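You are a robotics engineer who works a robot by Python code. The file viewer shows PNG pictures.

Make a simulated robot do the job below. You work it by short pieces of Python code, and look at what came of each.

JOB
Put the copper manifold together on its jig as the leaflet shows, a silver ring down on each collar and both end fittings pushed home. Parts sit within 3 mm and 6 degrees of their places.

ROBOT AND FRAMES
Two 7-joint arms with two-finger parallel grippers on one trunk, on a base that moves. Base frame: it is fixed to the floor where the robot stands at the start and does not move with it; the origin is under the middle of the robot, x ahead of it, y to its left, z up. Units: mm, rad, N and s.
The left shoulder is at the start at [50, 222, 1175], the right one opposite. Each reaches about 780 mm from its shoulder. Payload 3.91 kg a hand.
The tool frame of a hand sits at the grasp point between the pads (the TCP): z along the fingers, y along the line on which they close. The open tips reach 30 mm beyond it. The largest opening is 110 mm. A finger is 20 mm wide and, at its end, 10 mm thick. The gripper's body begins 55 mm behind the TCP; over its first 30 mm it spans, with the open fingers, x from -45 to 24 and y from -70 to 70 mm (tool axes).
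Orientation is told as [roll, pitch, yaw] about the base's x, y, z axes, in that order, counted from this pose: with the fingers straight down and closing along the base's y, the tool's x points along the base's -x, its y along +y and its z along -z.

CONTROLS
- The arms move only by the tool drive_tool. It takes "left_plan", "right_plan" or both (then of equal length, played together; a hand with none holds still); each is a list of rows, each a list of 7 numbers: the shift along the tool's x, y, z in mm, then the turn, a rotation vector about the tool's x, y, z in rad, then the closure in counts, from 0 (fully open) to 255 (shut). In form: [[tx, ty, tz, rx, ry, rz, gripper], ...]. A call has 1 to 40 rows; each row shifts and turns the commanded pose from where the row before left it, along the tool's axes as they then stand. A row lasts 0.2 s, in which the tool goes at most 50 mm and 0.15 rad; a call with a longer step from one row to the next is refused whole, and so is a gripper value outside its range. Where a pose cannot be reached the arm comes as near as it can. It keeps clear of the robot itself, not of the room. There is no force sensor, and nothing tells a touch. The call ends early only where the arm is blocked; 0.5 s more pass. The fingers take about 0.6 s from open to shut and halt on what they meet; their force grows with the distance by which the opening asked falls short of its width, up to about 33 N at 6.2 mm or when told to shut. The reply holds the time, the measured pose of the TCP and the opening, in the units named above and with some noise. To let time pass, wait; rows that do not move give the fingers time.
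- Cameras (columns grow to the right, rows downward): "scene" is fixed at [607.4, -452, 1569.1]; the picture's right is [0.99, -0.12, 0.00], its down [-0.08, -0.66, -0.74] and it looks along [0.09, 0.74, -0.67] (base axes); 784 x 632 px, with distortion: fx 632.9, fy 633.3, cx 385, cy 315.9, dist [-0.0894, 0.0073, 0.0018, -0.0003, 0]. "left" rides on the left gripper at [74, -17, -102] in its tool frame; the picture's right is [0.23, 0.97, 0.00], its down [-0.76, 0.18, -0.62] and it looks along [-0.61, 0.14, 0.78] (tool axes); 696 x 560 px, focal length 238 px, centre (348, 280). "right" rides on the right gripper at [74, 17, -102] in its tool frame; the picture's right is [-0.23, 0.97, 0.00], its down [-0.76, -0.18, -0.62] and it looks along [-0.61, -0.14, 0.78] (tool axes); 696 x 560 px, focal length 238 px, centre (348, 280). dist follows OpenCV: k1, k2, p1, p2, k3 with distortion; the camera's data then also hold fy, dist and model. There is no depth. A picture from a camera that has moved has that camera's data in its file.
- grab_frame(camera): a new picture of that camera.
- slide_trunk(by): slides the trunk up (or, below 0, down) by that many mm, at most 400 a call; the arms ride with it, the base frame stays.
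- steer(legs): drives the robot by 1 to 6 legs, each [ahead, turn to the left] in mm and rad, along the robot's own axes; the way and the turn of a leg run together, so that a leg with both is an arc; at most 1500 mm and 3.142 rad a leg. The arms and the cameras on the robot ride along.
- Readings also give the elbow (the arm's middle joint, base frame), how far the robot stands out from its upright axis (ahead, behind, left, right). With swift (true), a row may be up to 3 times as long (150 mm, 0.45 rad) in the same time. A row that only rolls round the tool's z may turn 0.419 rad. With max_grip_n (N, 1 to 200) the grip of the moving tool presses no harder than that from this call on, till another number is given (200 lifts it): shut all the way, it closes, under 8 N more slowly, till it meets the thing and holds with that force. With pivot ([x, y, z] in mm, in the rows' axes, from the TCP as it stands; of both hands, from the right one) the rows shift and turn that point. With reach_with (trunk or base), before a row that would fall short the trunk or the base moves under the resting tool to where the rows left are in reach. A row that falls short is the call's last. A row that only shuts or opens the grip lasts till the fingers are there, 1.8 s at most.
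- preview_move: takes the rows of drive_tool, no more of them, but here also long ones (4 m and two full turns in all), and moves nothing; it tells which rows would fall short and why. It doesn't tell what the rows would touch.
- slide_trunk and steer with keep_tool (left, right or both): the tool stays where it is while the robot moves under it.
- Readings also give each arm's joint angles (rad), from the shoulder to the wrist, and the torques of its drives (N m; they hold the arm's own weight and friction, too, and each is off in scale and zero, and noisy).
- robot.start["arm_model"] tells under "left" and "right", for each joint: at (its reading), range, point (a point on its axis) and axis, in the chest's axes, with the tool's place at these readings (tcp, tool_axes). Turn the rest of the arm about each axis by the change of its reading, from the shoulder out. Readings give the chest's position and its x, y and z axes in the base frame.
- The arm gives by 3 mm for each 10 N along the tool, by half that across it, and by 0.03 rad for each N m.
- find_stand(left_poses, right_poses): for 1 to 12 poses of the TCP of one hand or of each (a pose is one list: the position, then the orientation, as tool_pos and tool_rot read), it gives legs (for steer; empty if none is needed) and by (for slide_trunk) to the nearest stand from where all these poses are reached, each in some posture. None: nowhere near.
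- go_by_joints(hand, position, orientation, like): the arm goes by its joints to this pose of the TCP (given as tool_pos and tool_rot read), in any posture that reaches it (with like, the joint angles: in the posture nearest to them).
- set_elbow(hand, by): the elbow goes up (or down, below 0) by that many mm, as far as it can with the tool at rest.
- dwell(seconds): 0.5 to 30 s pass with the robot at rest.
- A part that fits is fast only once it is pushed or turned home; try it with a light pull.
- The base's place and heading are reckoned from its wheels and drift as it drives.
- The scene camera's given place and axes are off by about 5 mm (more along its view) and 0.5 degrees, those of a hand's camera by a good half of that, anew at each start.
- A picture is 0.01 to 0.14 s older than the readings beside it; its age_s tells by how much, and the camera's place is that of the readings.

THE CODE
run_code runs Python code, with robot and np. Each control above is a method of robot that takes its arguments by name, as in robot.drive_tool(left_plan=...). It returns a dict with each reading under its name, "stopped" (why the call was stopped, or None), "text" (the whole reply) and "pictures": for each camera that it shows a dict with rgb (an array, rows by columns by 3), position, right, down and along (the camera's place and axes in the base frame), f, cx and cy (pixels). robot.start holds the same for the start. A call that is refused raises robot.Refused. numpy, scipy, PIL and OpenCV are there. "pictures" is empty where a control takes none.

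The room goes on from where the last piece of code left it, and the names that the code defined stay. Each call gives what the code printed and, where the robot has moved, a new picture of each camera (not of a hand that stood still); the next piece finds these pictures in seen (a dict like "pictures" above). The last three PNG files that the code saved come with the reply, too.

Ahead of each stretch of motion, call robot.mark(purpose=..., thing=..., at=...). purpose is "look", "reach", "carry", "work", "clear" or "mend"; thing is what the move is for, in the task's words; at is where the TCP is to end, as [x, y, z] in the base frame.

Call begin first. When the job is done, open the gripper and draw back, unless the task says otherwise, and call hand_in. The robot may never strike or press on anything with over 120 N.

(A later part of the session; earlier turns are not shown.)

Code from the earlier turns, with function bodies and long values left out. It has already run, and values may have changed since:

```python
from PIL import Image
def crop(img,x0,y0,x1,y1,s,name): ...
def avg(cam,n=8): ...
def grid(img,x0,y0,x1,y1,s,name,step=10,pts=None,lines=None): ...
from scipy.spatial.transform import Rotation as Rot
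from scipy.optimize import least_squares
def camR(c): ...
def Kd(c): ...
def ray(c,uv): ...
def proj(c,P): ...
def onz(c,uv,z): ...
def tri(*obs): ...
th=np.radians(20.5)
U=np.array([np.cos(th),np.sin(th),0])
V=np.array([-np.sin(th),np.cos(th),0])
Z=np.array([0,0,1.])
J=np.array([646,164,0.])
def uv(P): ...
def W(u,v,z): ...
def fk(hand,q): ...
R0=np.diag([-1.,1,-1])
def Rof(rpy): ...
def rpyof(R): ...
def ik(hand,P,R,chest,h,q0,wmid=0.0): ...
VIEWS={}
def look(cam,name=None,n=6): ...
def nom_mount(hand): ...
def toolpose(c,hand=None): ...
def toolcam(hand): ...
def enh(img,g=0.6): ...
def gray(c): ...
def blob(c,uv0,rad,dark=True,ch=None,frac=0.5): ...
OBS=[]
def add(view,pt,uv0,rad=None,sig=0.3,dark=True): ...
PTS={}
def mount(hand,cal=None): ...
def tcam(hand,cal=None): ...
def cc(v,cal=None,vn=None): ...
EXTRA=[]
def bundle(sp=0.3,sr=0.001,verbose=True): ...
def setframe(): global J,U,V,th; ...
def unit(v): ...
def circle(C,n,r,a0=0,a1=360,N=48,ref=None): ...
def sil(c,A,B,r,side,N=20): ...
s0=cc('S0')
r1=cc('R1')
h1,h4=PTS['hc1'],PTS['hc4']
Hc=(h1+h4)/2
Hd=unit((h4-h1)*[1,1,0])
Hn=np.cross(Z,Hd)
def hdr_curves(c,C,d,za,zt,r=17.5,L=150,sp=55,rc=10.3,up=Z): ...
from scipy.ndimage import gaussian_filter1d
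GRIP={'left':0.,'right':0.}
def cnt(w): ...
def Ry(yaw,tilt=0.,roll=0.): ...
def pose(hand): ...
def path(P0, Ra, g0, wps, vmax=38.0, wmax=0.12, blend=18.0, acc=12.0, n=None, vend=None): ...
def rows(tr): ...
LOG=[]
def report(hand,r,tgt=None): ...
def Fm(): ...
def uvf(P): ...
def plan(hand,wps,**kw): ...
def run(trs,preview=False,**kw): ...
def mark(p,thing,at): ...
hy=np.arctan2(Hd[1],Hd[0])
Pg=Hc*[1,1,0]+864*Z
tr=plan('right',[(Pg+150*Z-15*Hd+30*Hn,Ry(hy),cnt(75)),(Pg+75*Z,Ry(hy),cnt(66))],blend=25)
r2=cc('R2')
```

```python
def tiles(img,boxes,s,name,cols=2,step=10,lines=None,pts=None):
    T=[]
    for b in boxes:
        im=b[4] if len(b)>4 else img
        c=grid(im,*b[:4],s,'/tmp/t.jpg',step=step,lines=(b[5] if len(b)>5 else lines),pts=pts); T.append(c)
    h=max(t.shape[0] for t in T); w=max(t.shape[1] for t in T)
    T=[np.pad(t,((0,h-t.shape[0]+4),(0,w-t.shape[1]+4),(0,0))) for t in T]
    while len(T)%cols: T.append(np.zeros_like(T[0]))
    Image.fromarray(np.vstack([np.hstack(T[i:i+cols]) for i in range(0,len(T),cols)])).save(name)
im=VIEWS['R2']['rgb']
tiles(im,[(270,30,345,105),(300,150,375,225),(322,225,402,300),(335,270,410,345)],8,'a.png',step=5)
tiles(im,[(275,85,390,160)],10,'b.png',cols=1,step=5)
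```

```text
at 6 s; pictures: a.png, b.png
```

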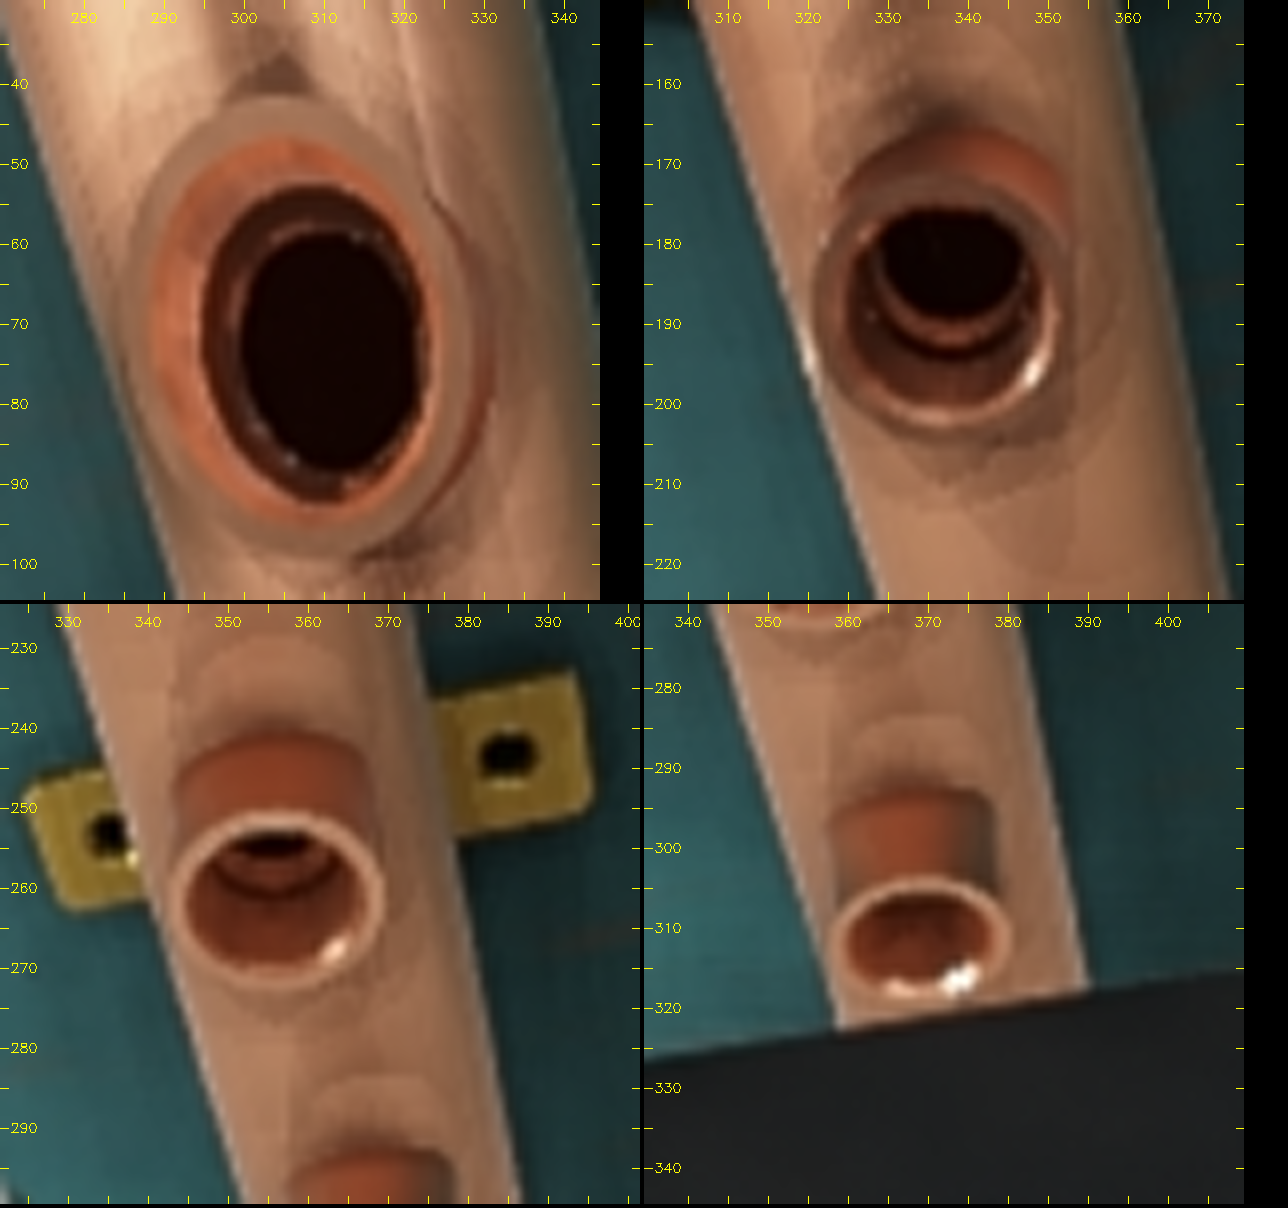

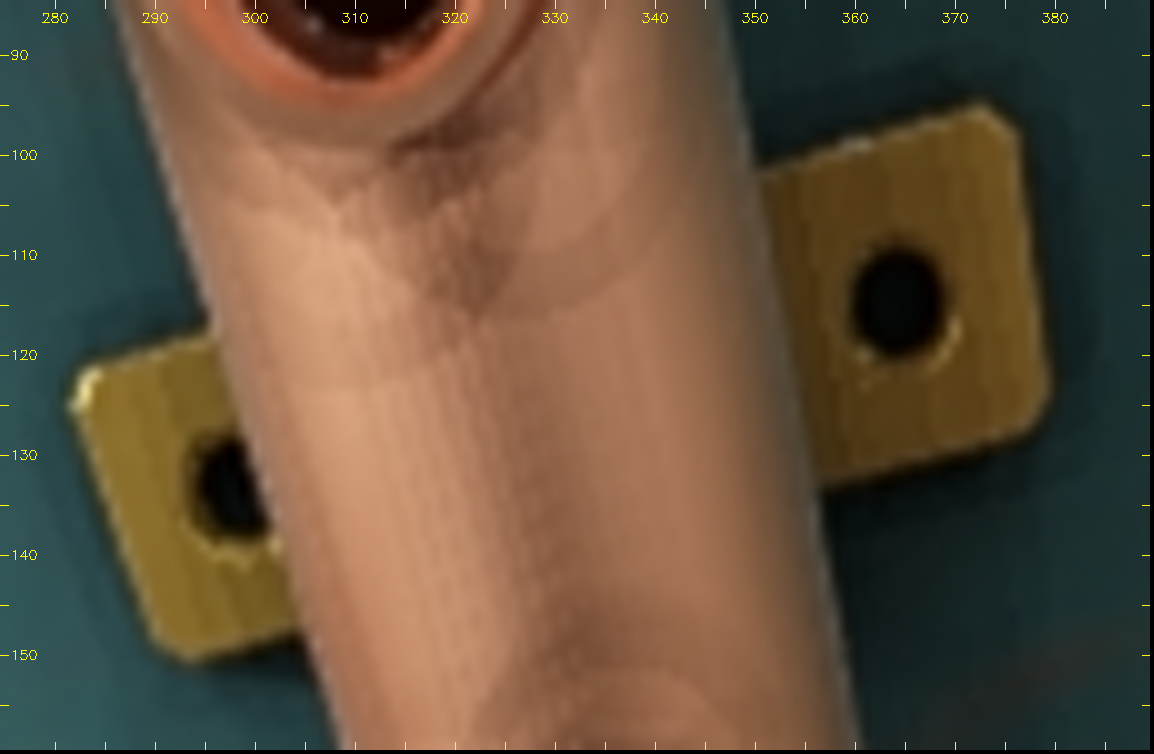

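```python
from scipy.ndimage import map_coordinates
def prof(img,p,nrm,ts):
    X=p[:,None,0]+nrm[:,None,0]*ts; Y=p[:,None,1]+nrm[:,None,1]*ts
    return np.stack([map_coordinates(img[...,k],[Y,X],order=1,mode='nearest') for k in range(img.shape[2])],-1)
def find_edges(img,q,srch=2.,thr=4.,pol=0):
    t=np.gradient(q,axis=0); t/=np.linalg.norm(t,axis=1)[:,None]+1e-9; nr=np.c_[t[:,1],-t[:,0]]
    ts=np.arange(-srch-1,srch+1.01,0.125)
    pr=np.mean([prof(img,q+t*o,nr,ts) for o in (-.7,0,.7)],0); d=gaussian_filter1d(pr,4,axis=1,order=1,mode='nearest')*8
    g=np.linalg.norm(d,axis=2)
    if pol: g=g*(np.sign(d.sum(2))==pol)
    gw=g*np.exp(-0.5*(ts/(srch*1.2))**2)*(np.abs(ts)<=srch); i=gw.argmax(1)
    # climb to the local maximum
    for _ in range(6):
        k=np.arange(len(i)); i=np.clip(i+(g[k,np.minimum(i+1,len(ts)-1)]>g[k,i]).astype(int)-(g[k,np.maximum(i-1,0)]>g[k,i]).astype(int),1,len(ts)-2)
    gm=g[np.arange(len(i)),i]; ok=(gm>thr)&(np.abs(ts[i])<=srch+.3)&(q[:,0]>2)&(q[:,1]>2)&(q[:,0]<img.shape[1]-3)&(q[:,1]<img.shape[0]-3)
    return q+nr*ts[i][:,None],nr,ok,gm
def efit(curves,x0,sig=None,srch=(3,2,1.2,1),thr=5.,verbose=True):
    # curves(x) -> list of (cam, 3D polyline[, polarity])
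    x=np.array(x0,float); xi=x.copy()
    for sr in srch:
        cs=curves(x); E=[find_edges(c[0]['f32'],proj(c[0],c[1]),sr,thr,c[2] if len(c)>2 else 0) for c in cs]
        def f(x):
            r=[(((proj(c[0],c[1])-e[0])*e[1]).sum(1))[e[2]] for c,e in zip(curves(x),E)]
            if sig is not None: r.append((x-xi)/np.array(sig)*0.3)
            return np.concatenate(r)
        s=least_squares(f,x,loss='cauchy',f_scale=0.35,x_scale='jac'); x=s.x
    if verbose: print('efit',x.round(3).tolist(),'n',len(s.fun),'mad %.2f'%np.median(np.abs(s.fun)))
    return x
def bboxfit(c,z,l,r,t,b):
    p=onz(c,((l+r)/2,(t+b)/2),z)
    def f(x):
        q=proj(c,circle([x[0],x[1],z],Z,x[2],N=180)); return [q[:,0].min()-l,q[:,0].max()-r,q[:,1].min()-t,q[:,1].max()-b]
    return least_squares(f,[p[0],p[1],8]).x
def hcirc(c,z,x0,srch=(1.5,1,.8),pol=0,a0=0,a1=360,verbose=True):
    return efit(lambda x:[(c,circle([x[0],x[1],z],Z,x[2],a0,a1,N=60),pol)],x0,srch=srch,verbose=verbose)
ls=[]
for n,bb in dict(hc1=(288.3,324.7,46.5,95),hc2=(324.7,351,175.3,202.3),hc3=(342.5,369.7,250.5,272.7),hc4=(357.7,380.3,303.5,319.5)).items():
    x0=bboxfit(r2,887,*bb); x=hcirc(r2,887,x0); print(n,x0)
    if n=='hc4': x=x0
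    add('R2',n,proj(r2,[x[0],x[1],887])[0],None,0.25); ls.append(proj(r2,circle([x[0],x[1],887],Z,x[2])))
ls0=[]
for n,p in dict(hc1=(513.6,498),hc2=(550,480.3),hc3=(584.3,463),hc4=(617,446.2)).items():
    q=onz(s0,p,887); x=hcirc(s0,887,[q[0],q[1],8.2],srch=(1,.8,.8)); add('S0',n,proj(s0,[x[0],x[1],887])[0],None,0.3); ls0.append(proj(s0,circle([x[0],x[1],887],Z,x[2])))
add('R2','hA+',(364.3,115),6.5,.3); add('R1','hA+',(257.5,229.6),3,.4)
add('R2','hB+',(385,243.3),4.5,.3); add('R1','hB+',(284.5,277.2),2.5,.4)
add('R2','hA-',(298.7,133.5),None,.6); add('S0','hA-',(536.3,531.6),4,.4)
add('R2','hB-',(335.5,253.2),None,.5); add('S0','hB-',(602.8,496.3),3.5,.4)
bundle(verbose=2); setframe()
tiles(im,[(270,30,345,105),(300,150,375,225),(322,225,402,300),(335,270,410,345),(495,470,570,520,VIEWS['S0']['rgb'],ls0),(565,430,640,480,VIEWS['S0']['rgb'],ls0)],7,'a.png',step=5,lines=ls)
```

```text
efit [824.421, -60.821, 8.301] n 56 mad 0.26
hc1 [824.512 -60.415   8.69 ]
efit [878.031, -41.532, 8.287] n 60 mad 0.16
hc2 [877.976 -41.568   8.206]
efit [931.126, -23.815, 10.422] n 59 mad 0.08
hc3 [931.118 -23.739  10.337]
efit [983.822, -5.532, 10.17] n 57 mad 0.19
hc4 [984.118  -5.559  10.295]
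efit [823.699, -61.275, 7.626] n 60 mad 0.08
efit [876.39, -43.144, 7.74] n 60 mad 0.19
efit [929.101, -25.116, 7.685] n 60 mad 0.13
efit [981.886, -5.098, 9.164] n 59 mad 0.19
L0 rms 0.15 []
L1 rms 0.09 []
R0 rms 0.05 []
R1 rms 0.17 []
R2 rms 0.07 []
S0 rms 0.20 []
left tips [ 0.2  0.2  0.1  0.5  0.2 -0.3  0.1  0.1] scr [-0.2 -0.   0.2 -0.2  0.1  0.1 -0.2  0. ]
right tips [-0.2 -0.1  0.4 -1.4  0.5  0.2 -0.1  0.2] scr [-0.1  0.1  0.   0.2  0.1 -0.1 -0.2 -0.1]
left [-6.2239, -0.1912, 4.1266, -0.0036, -0.0066, -0.0009] +- [0.7215, 0.3037, 1.3726, 0.0013, 0.0025, 0.0013]
right [-1.6642, -0.01, 3.6879, 0.0016, -0.0015, 0.0008] +- [0.749, 0.2795, 1.3747, 0.001, 0.0019, 0.0012]
scene [3.5657, -5.1825, -0.549, -0.0001, 0.001, -0.015] +- [2.5273, 1.602, 2.8027, 0.0023, 0.0031, 0.0013]
odo [3.0493, 1.7726, -0.0062] +- [1.0243, 1.3899, 0.0021]
grip [23.1188, -63.6414, 25.1746, 45.8595, 29.7865, 55.599, 9.7556] +- [0.5046, 1.1195, 0.346, 0.6198, 0.6966, 0.5342, 0.1529]
L0 [0.0004, 0.0738, 0.0444, 0.0002, -0.0001, 0.0002]
L1 [-0.0272, -0.1213, -0.0083, -0.0004, 0.0001, -0.0002]
R0 [0.0101, -0.0674, -0.1057, -0.0005, 0.0003, -0.0003]
R1 [0.1277, 0.1765, 0.215, 0.0005, -0.0005, 0.0003]
R2 [-0.1152, -0.0499, -0.1369, -0.0001, 0.0, 0.0001]
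js1 [584.6 239.7 834.5] [-42.4  98.  834.5] [0.8 0.5 1.6]
js2 [665.5 268.5 834.5] [ 43.5  98.  834.5] [0.8 0.5 1.6]
js3 [731.5  84.  834.5] [ 43.7 -98.  834.5] [0.9 0.4 1.6]
js4 [650.7  55.1 834.5] [-42.1 -98.1 834.5] [0.8 0.4 1.6]
ts1 [577.3 376.  830.3] [ -3.5 228.9 830.3] [0.8 0.5 1.6]
ts2 [669.4 409.1 830.3] [ 94.3 229.1 830.3] [0.9 0.7 1.7]
ts3 [475.7 660.8 830.3] [ -3.7 531.2 830.3] [1.  1.  1.7]
sp2 [588.6 281.  819.7] [-24.7 135.5 819.7] [0.9 0.6 1.7]
ring1 [557.2 502.5 843.1] [ 20.  354.8 843.1] [1.  0.8 1.8]
ring2 [540.7 549.7 843.1] [ 20.3 404.8 843.1] [1.  0.9 1.8]
ring3 [523.9 596.8 843.2] [ 20.2 454.7 843.2] [1.  1.1 1.8]
ring4 [506.8 644.2 843.1] [ 20.1 505.2 843.1] [1.  1.3 1.8]
tt1 [609.1 521.  919.1] [ 75.1 354.7 919.1] [1.2 0.9 1.9]
tt2 [592.3 567.7 884.5] [ 74.9 404.4 884.5] [1.2 1.2 2.1]
tt3 [575.4 614.1 885.2] [ 74.6 453.7 885.2] [1.2 1.6 2.3]
hc1 [824.4 -60.8 887.3] [  82.5 -265.6  887.3] [0.8 0.4 1.7]
hc4 [981.8  -6.  889.3] [ 249.3 -266.7  889.3] [1.3 0.5 1.8]
red1 [610.5 259.2 833.8] [-11.4 107.7 833.8] [0.9 0.6 1.6]
red2 [632.6 267.2 833.9] [ 12.1 107.9 833.9] [0.9 0.6 1.6]
red3 [642.9 239.2 833.9] [ 12.4  78.  833.9] [0.9 0.6 1.6]
red4 [620.6 231.3 833.8] [-11.3  78.  833.8] [0.9 0.6 1.6]
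yel1 [673.2  84.6 833.9] [-11.  -77.8 833.9] [0.9 0.7 1.6]
yel2 [695.6  92.3 833.9] [ 12.7 -78.1 833.9] [0.9 0.7 1.6]
yel3 [706.1  64.4 833.8] [  13.2 -107.9  833.8] [0.9 0.7 1.6]
yel4 [683.3  55.9 833.8] [ -11.2 -108.3  833.8] [0.9 0.7 1.6]
hc2 [878.3 -41.6 885.7] [ 139.8 -265.5  885.7] [0.9 0.4 1.9]
hc3 [931.  -23.8 886.8] [ 195.5 -266.5  886.8] [1.2 0.4 1.9]
hA+ [842.5 -26.7 823.7] [ 111.1 -239.5  823.7] [0.9 0.4 2.1]
hB+ [947.5   9.6 824.8] [ 222.2 -240.6  824.8] [1.4 0.6 2.3]
hA- [859.7 -75.7 822. ] [ 110.9 -291.5  822. ] [0.9 0.6 2. ]
hB- [965.1 -39.9 823.5] [ 222.2 -293.1  823.5] [1.4 0.7 2.3]
J [658.063 161.809   0.   ] 834.4947061150671 19.676139479780606
at 6 s; pictures: a.png
```

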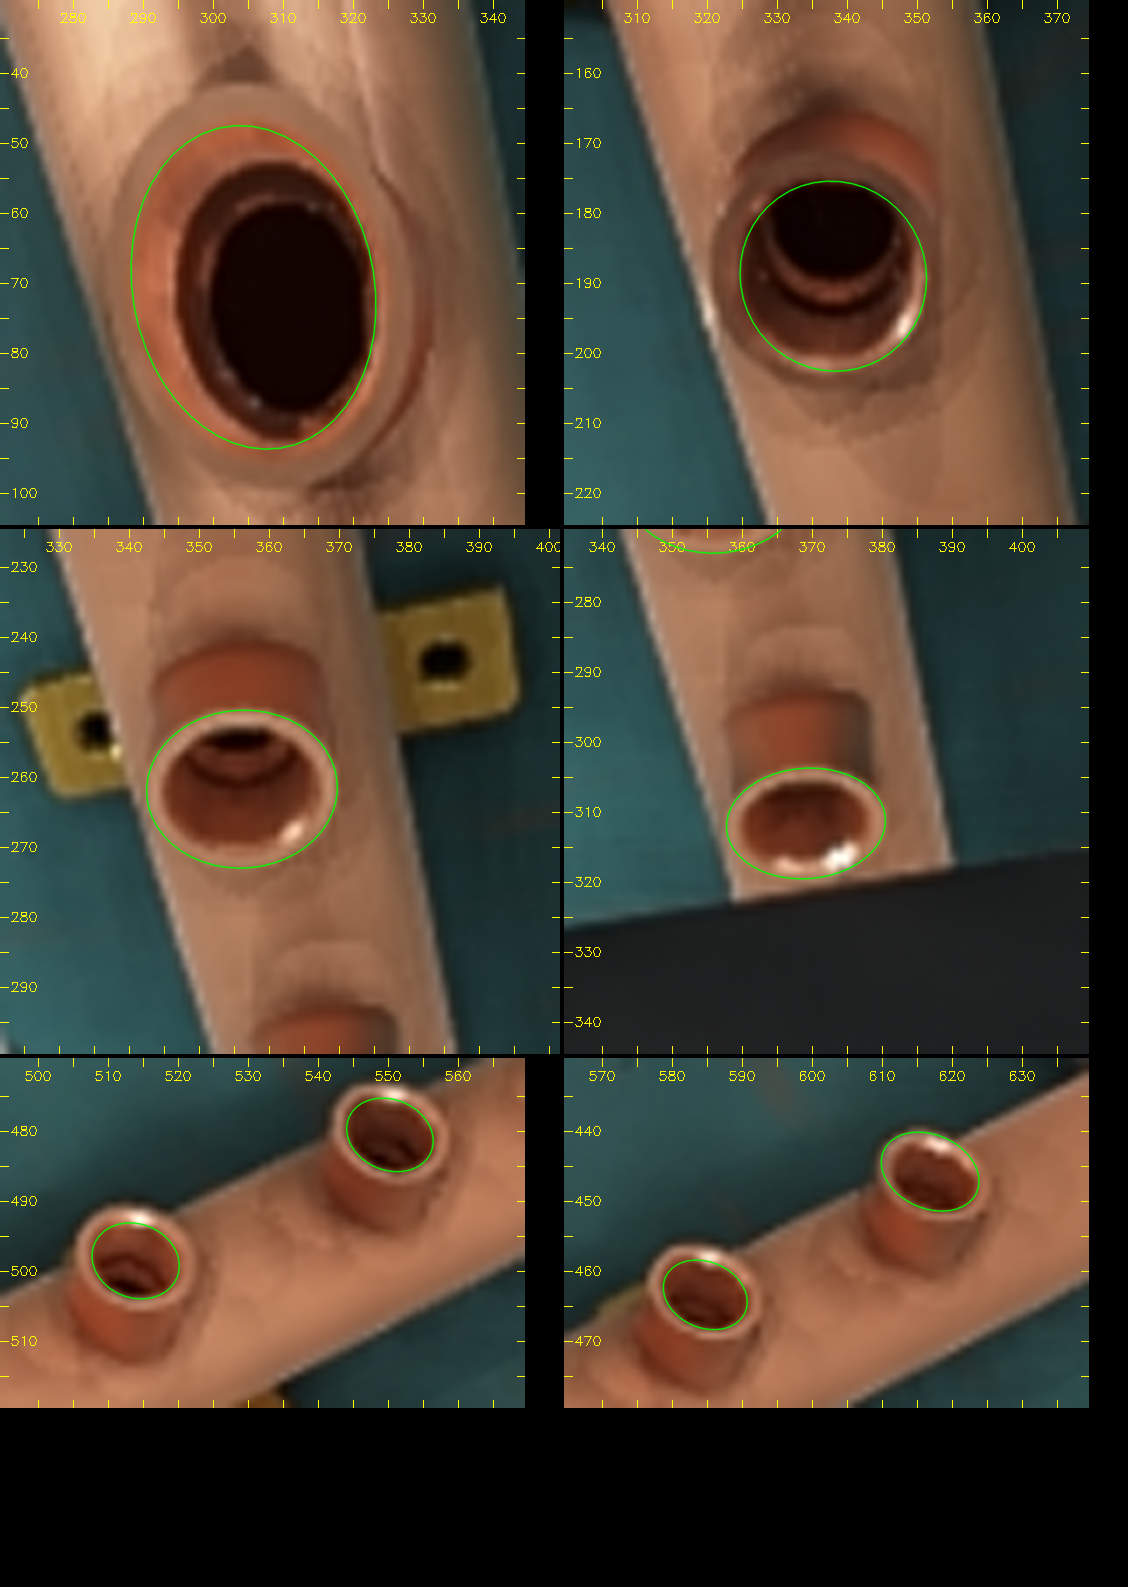

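```python
for n,p in dict(hc1=(513.6,498),hc2=(550,480.3),hc3=(584.3,463),hc4=(617,446.2)).items(): add('S0',n,p,None,0.4)
x0=bboxfit(r2,887,288.3,324.7,46.5,95); add('R2','hc1',proj(r2,[x0[0],x0[1],887])[0],None,0.4)
def ex_h(cal,vn,p):
    c=np.array([p['hc%d'%i] for i in (1,2,3,4)]); h=np.array([p[k] for k in ('hA+','hB+','hA-','hB-')])
    return np.r_[(c[:,2]-c[:,2].mean())/.1,(h[:,2]-h[:,2].mean())/.2,np.diff(c[:,:2],2,axis=0).ravel()/.15,(h[0]+h[3]-h[1]-h[2])[:2]/.2]
EXTRA[:]=[ex_h]
bundle(verbose=1); setframe()
c=np.array([PTS['hc%d'%i] for i in (1,2,3,4)]); h=np.array([PTS[k] for k in ('hA+','hB+','hA-','hB-')])
Hc=c.mean(0); Hd=unit((c[3]-c[0]+h[1]-h[0]+h[3]-h[2])*[1,1,0]); Hn=np.cross(Z,Hd); hy=np.arctan2(Hd[1],Hd[0])
print(uvf(Hc),np.degrees(hy-th),[((p-Hc)@np.array([Hd,Hn,Z]).T).round(2).tolist() for p in list(c)+list(h)])
r2=cc('R2');s0=cc('S0');r1=cc('R1')
def hc(x):
    A=Hc*[1,1,0]+x[0]*Z+x[2]*Hn
    return [(r2,sil(r2,A-105*Hd,A+110*Hd,x[1],s,60)) for s in (1,-1)]+[(s0,sil(s0,A-145*Hd,A+145*Hd,x[1],s,60)) for s in (1,-1)]+[(r1,sil(r1,A-145*Hd,A-50*Hd,x[1],s,20)) for s in (1,-1)]
xh=efit(hc,[855,16.3,0])
Pg=Hc*[1,1,0]+(xh[0]+9)*Z
mark('reach','header (copper manifold body)',Pg)
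tr=plan('right',[(Pg,Ry(hy),cnt(50))],vmax=30,acc=10)
tr+=[(Pg,Ry(hy),255)]
r=run({'right':tr})
look('right','R3',8)
```

```text
L0 rms 0.14 []
L1 rms 0.09 []
R0 rms 0.06 []
R1 rms 0.20 []
R2 rms 0.25 []
S0 rms 0.20 []
left tips [ 0.2  0.2  0.1  0.4  0.2 -0.3  0.   0.1] scr [-0.2 -0.1  0.2 -0.2  0.1  0.1 -0.2  0.1]
right tips [-0.2 -0.1  0.3 -1.4  0.4  0.2 -0.2  0.2] scr [-0.1  0.1  0.   0.2  0.1 -0.1 -0.2 -0.1]
left [-6.1415, -0.1701, 4.1187, -0.0034, -0.007, -0.0009] +- [0.7223, 0.3046, 1.3801, 0.0013, 0.0024, 0.0013]
right [-1.5723, -0.0687, 3.6786, 0.0012, -0.002, 0.0004] +- [0.75, 0.2796, 1.3821, 0.001, 0.0018, 0.0012]
scene [4.0153, -4.4593, 0.3486, -0.0009, 0.0013, -0.0147] +- [2.5021, 1.5574, 2.6524, 0.0022, 0.003, 0.0013]
odo [3.2091, 1.8016, -0.0061] +- [1.0164, 1.3919, 0.0021]
grip [23.229, -63.7009, 25.1482, 45.8146, 29.7937, 55.6162, 9.7593] +- [0.504, 1.1244, 0.3474, 0.6225, 0.6958, 0.5385, 0.1532]
L0 [0.0013, 0.069, 0.0426, 0.0002, -0.0001, 0.0002]
L1 [-0.0249, -0.1232, 0.0067, -0.0004, 0.0001, -0.0001]
R0 [0.0097, -0.0625, -0.1222, -0.0006, 0.0003, -0.0003]
R1 [0.1465, 0.2403, 0.2097, 0.0007, -0.0004, 0.0004]
R2 [-0.1374, -0.1042, -0.1309, -0.0001, -0.0001, 0.0001]
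J [658.101 161.999   0.   ] 834.8210846252041 19.70326580861772
[ 165.63 -266.35  888.05] -0.7193918897537246 [[-83.94, 0.0, 0.0], [-27.92, 0.04, 0.01], [27.99, -0.0, -0.01], [83.87, -0.04, -0.0], [-55.95, 25.85, -64.58], [55.9, 25.89, -64.56], [-55.84, -26.22, -64.59], [55.99, -26.22, -64.57]]
efit [855.724, 17.582, -0.158] n 271 mad 0.12
7 rows; stopped: None clock 8.4
right uvz [ 165.98 -264.91  864.77] rpy-th [ 0.01 -0.06 -0.72] w 33.8 elbow [ -74.5 -410.2 1123. ] q [ 1.38  0.54 -1.67  1.2   1.49 -1.33  0.63] err(uvz) [0.35 1.44 0.05] rot [ 0.01 -0.06 -0.  ] tq [13.87, 1.36, 3.86, 0.56, 0.28, 0.17, -0.03]
at 8 s; pictures: scene, right
```

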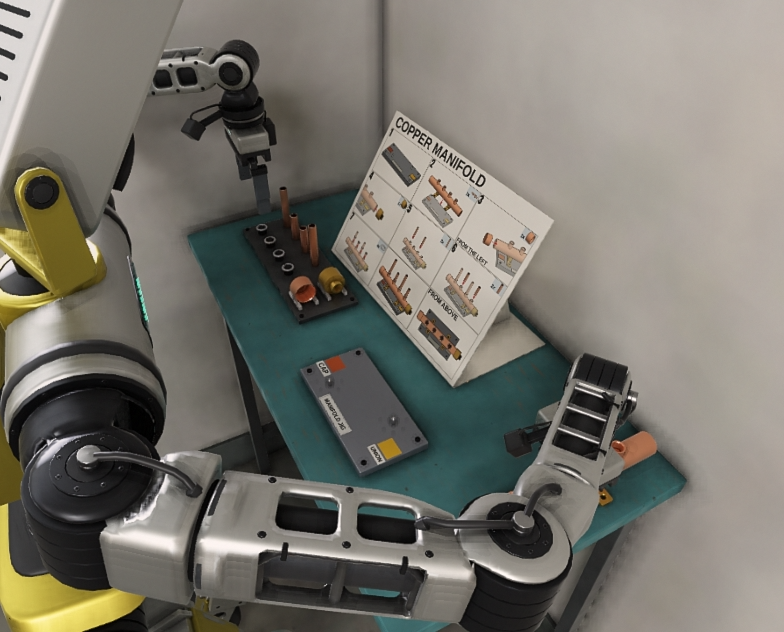

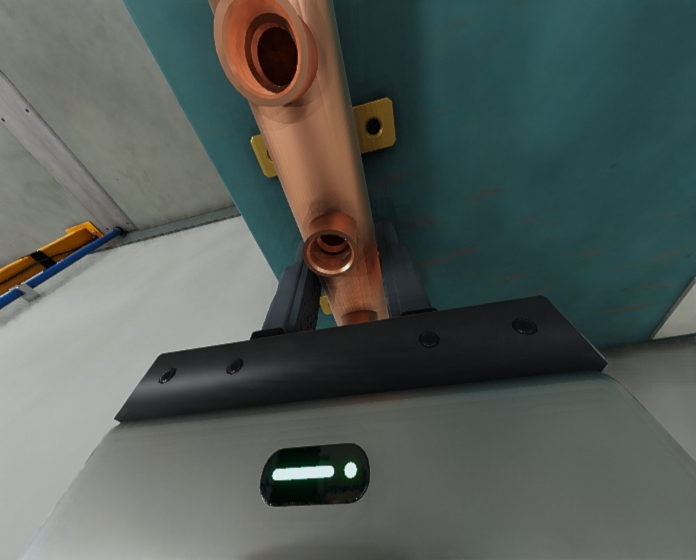

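```python
zj=834.2
def pin_lines(c,P,r=3.,h=10.,zj=834.2):
    B=P*[1,1,0]+zj*Z
    return [proj(c,circle(B,Z,r)),proj(c,[B,B+h*Z])]
bx=[]
for n,P in (('S0',W(-26,56,0)),('S0',W(26,-56,0)),('R1',W(-26,56,0)),('R1',W(26,-56,0)),('L1',W(-26,56,0)),('R0',W(26,-56,0))):
    c=cc(n); q=proj(c,P+838*Z)[0]; bx.append((q[0]-16,q[1]-14,q[0]+16,q[1]+14,VIEWS[n]['rgb'],pin_lines(c,P)))
tiles(None,bx,14,'a.png',cols=3,step=5)
r3=cc('R3')
def hdr_lines(c,A,d,up=Z,r=17.5):
    n=np.cross(up,d)
    ls=[sil(c,A-148*d,A+148*d,r,s) for s in (1,-1)]+[circle(A+s*148*d,d,r) for s in (1,-1)]
    ls+=[circle(A+32.3*up+k*56*d,up,rc) for k in (-1.5,-.5,.5,1.5) for rc in (10.3,8.3)]
    ls+=[circle(A-32.2*up+a*56*d+b*26*n,up,3.3) for a in (1,-1) for b in (1,-1)]
    out=[]
    for l in ls:
        k=((l-c['position'])@c['along'])>15
        if k.sum()>1: out.append(proj(c,l[k]))
    return out
HA=Hc*[1,1,0]+855.7*Z-0.15*Hn
grid(VIEWS['R3']['rgb'],190,0,460,340,4,'b.png',lines=hdr_lines(r3,HA,Hd))
```

```text
at 8 s; pictures: a.png, b.png
```

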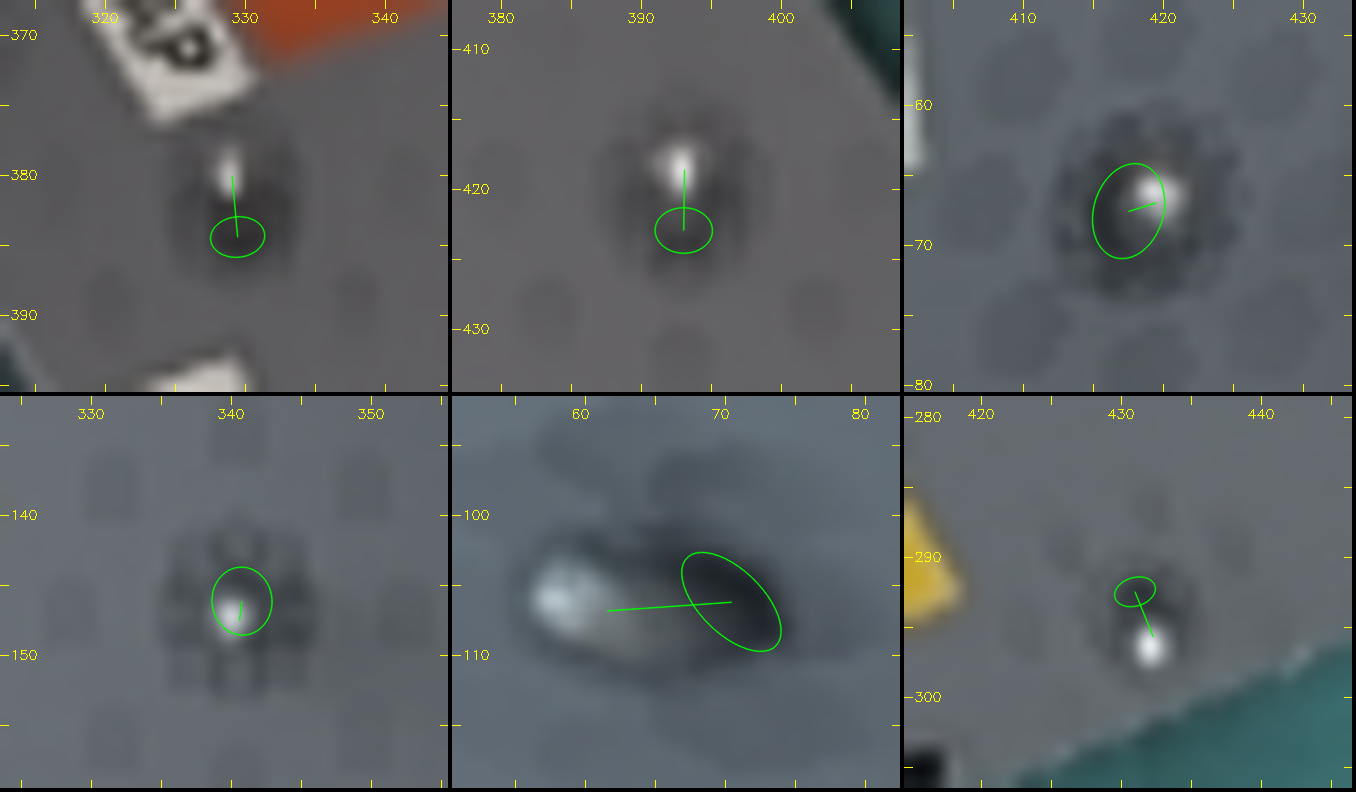

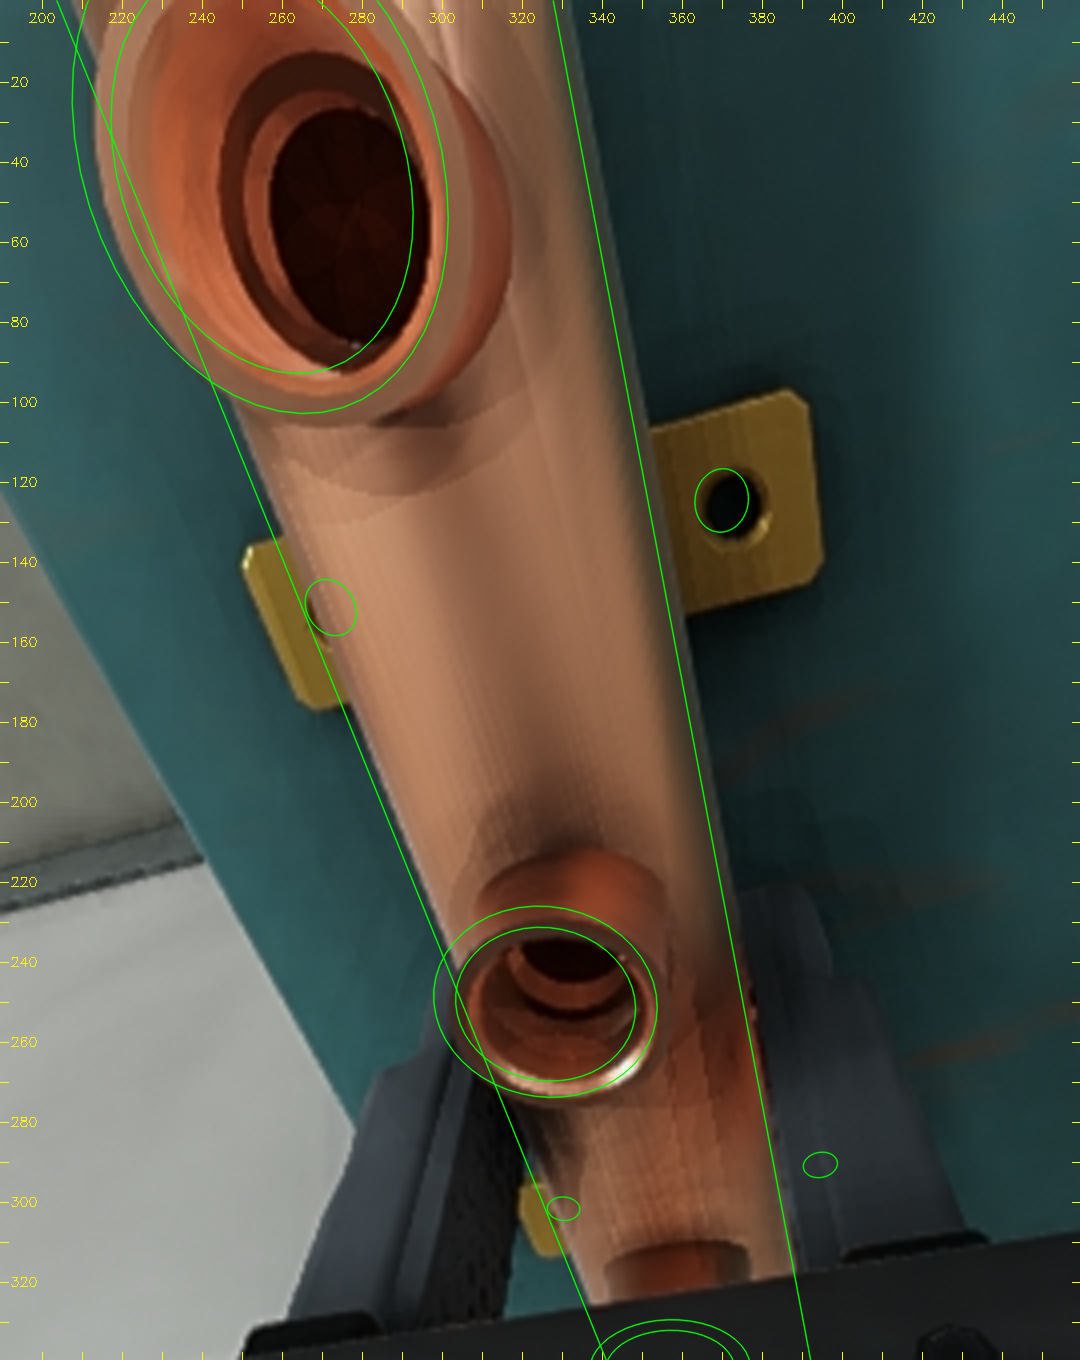

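```python
P,R=pose('right')
wps=[(P+55*Z,R),(W(70,-200,935),Ry(th+np.radians(32))),(W(10,-60,935),Ry(th+np.radians(78))),(W(0,0,930),Ry(th+np.pi/2)),(W(0,0,903),None)]
tr=plan('right',wps,vmax=34,wmax=0.11,blend=16,acc=9,vend=6)
for t in tr[::2]:
    d=-t[1][:,0]; print(uv(t[0]),uv(t[0]+148*d),round(np.degrees(rpyof(t[1])[2]-th)))
run({'right':tr},preview=True)
```

```text
[ 166.  -264.9  864.8] [ 314.  -266.8  864.9] -1
[ 166.  -264.9  884.1] [ 313.9 -266.7  884.2] -1
[ 150.  -254.1  922.1] [ 297.5 -241.9  922.3] 5
[ 113.5 -229.5  928.1] [ 255.  -185.8  928.2] 17
[  77.7 -204.5  933.7] [ 206.4 -131.4  933.7] 30
[  57.  -169.6  935. ] [167.  -70.6 935. ] 42
[  40.8 -131.8  935. ] [126.9 -11.5 935. ] 54
[ 24.6 -94.  935. ] [ 82.8  42.  935. ] 67
[  9.5 -53.4 934.3] [ 37.7  91.9 934.3] 79
[  1.7 -10.5 927.8] [  7.2 137.4 927.8] 88
[  0.1  -0.3 906.6] [  0.2 147.7 906.6] 90
21 rows every row is in reach
at 8 s; pictures: scene
```

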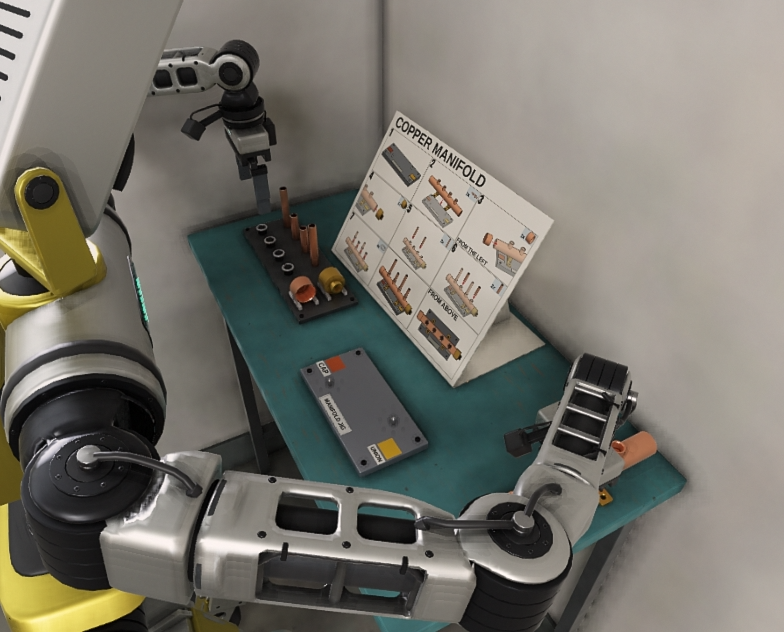

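```python
print('leaflet corner',uv(onz(s0,(453.7,387.5),820.3)),uv(onz(s0,(331.5,250),820.3)))
mark('carry','header (copper manifold body)',W(0,0,878.7))
r=run({'right':tr})
look('right','R4',8); look('scene','S4',8); look('left','L4',8)
r4=cc('R4')
grid(VIEWS['R4']['rgb'],170,0,490,340,4,'b.png',pts=proj(r4,[PTS[k] for k in ('js1','js2','js3','js4','yel1','yel2','yel3','yel4')]+[W(26,-56,834.2),W(26,-56,848),W(-26,56,834.2),W(-26,56,848)]))
```

```text
leaflet corner [148.8 -28.8 820.3] [126.8 394.5 820.3]
21 rows; stopped: None clock 13.1
right uvz [  0.3   -0.93 902.34] rpy-th [ 0.05 -0.12 90.22] w 0.0 elbow [ -34.6 -282.5 1136. ] q [ 1.46  0.09 -1.73  1.66  1.45 -1.41 -0.05] err(uvz) [ 0.3  -0.93 -0.66] rot [0.12 0.05 0.22] tq [11.68, 0.68, 4.22, 0.94, 0.17, 0.27, -0.08]
at 13 s; pictures: scene, right, b.png
```

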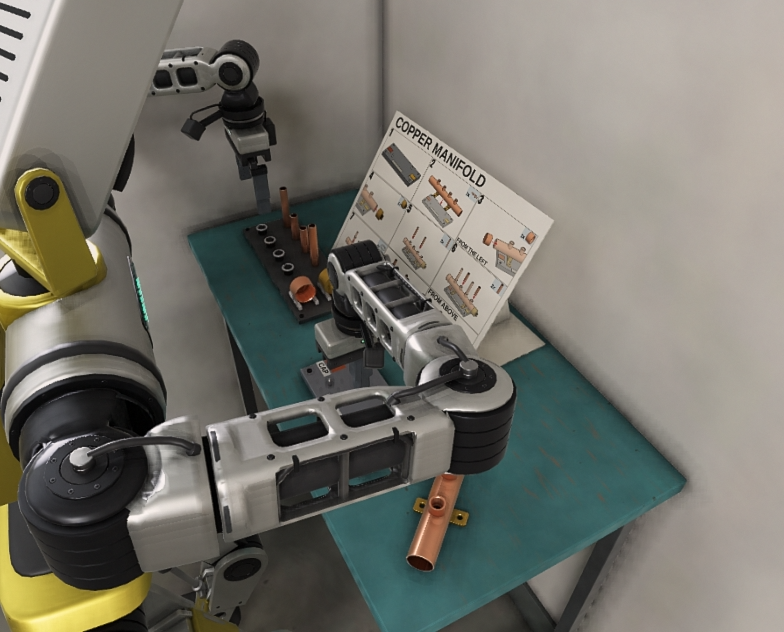

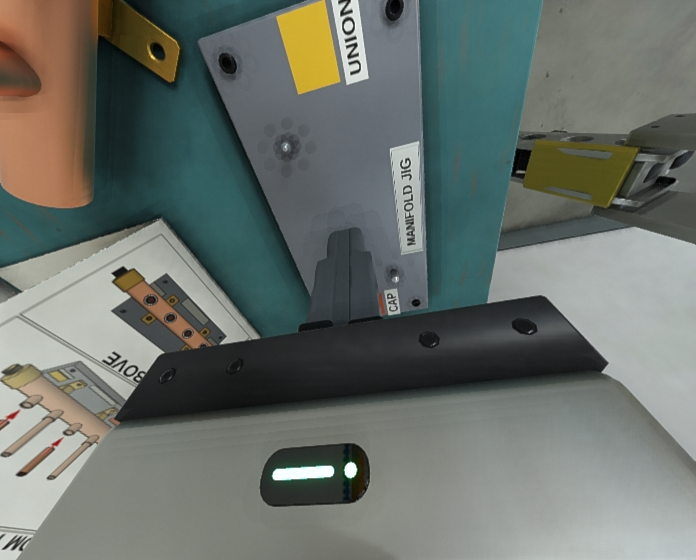

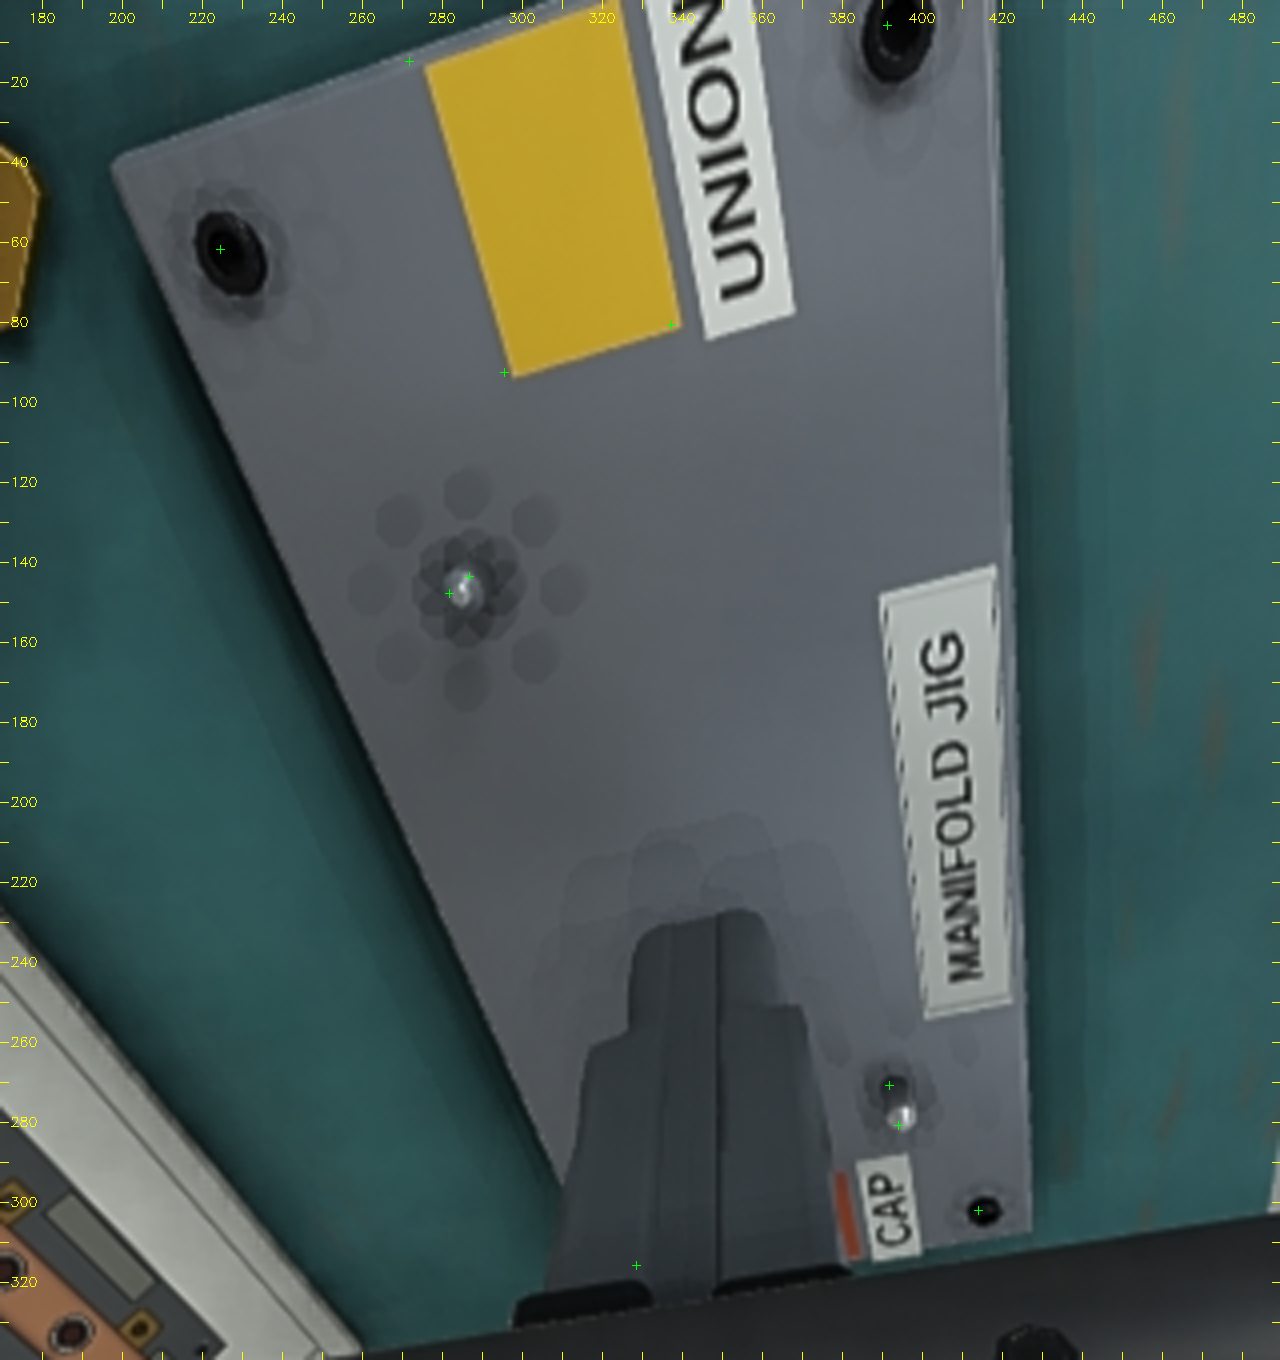

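```python
print([x[6] for x in rows(tr)])
d=np.abs(VIEWS['S4']['f32']-VIEWS['S0']['f32']).max(2)
Image.fromarray(np.clip(d*4,0,255).astype(np.uint8)).save('c.png')
add('R4','js3',(227.3,62.8),13,.4); add('R4','js1',(415.4,302.1),6,.3)
add('R4','yel1',(339.6,81),None,.3); add('R4','yel2',(297.4,94),None,.3); add('R4','yel3',(275.5,15.7),None,.4)
bundle(verbose=1); setframe()
grid(VIEWS['S4']['rgb'],385,455,490,585,8,'a.png',step=5)
grid(VIEWS['L4']['rgb'],0,30,260,300,4,'b.png')
```

```text
[255, 255, 255, 255, 255, 255, 255, 255, 255, 255, 255, 255, 255, 255, 255, 255, 255, 255, 255, 255, 255]
L0 rms 0.16 []
L1 rms 0.09 []
R0 rms 0.05 []
R1 rms 0.22 []
R2 rms 0.26 []
R4 rms 0.07 []
S0 rms 0.20 []
left tips [ 0.2  0.3  0.1  0.5  0.1 -0.2  0.   0.1] scr [-0.2 -0.1  0.2 -0.2  0.1  0.1 -0.2  0.1]
right tips [-0.1 -0.1  0.4 -1.4  0.5  0.2 -0.1  0.2] scr [-0.1  0.1  0.   0.2  0.1 -0.1 -0.2 -0. ]
left [-5.6584, -0.2962, 2.9843, -0.0034, -0.0059, -0.0009] +- [0.4744, 0.2462, 0.9249, 0.0012, 0.0022, 0.0013]
right [-1.0463, 0.0771, 2.5538, 0.0016, -0.0011, 0.0004] +- [0.4705, 0.2267, 0.9102, 0.001, 0.0016, 0.0012]
scene [3.1941, -4.4941, 1.8447, -0.0014, 0.0014, -0.0147] +- [2.4059, 1.4412, 2.2842, 0.0021, 0.0029, 0.0013]
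odo [3.373, 1.5098, -0.006] +- [0.9738, 1.3718, 0.002]
grip [23.4139, -64.5217, 25.3399, 46.1632, 29.8601, 56.0937, 9.8394] +- [0.4801, 0.8684, 0.2599, 0.461, 0.6857, 0.299, 0.1318]
L0 [0.0061, 0.0789, 0.0527, 0.0002, -0.0001, 0.0002]
L1 [-0.0844, -0.1452, -0.0153, -0.0005, 0.0002, -0.0001]
R0 [0.0054, -0.0734, -0.1007, -0.0005, 0.0003, -0.0003]
R1 [0.1122, 0.2097, 0.1796, 0.0006, -0.0003, 0.0005]
R2 [-0.2142, -0.1486, -0.1508, -0.0001, -0.0001, 0.0001]
R4 [0.165, 0.089, 0.0337, 0.0001, -0.0001, -0.0001]
J [657.219 161.703   0.   ] 835.9172867494642 19.72867844614181
at 13 s; pictures: c.png, a.png, b.png
```

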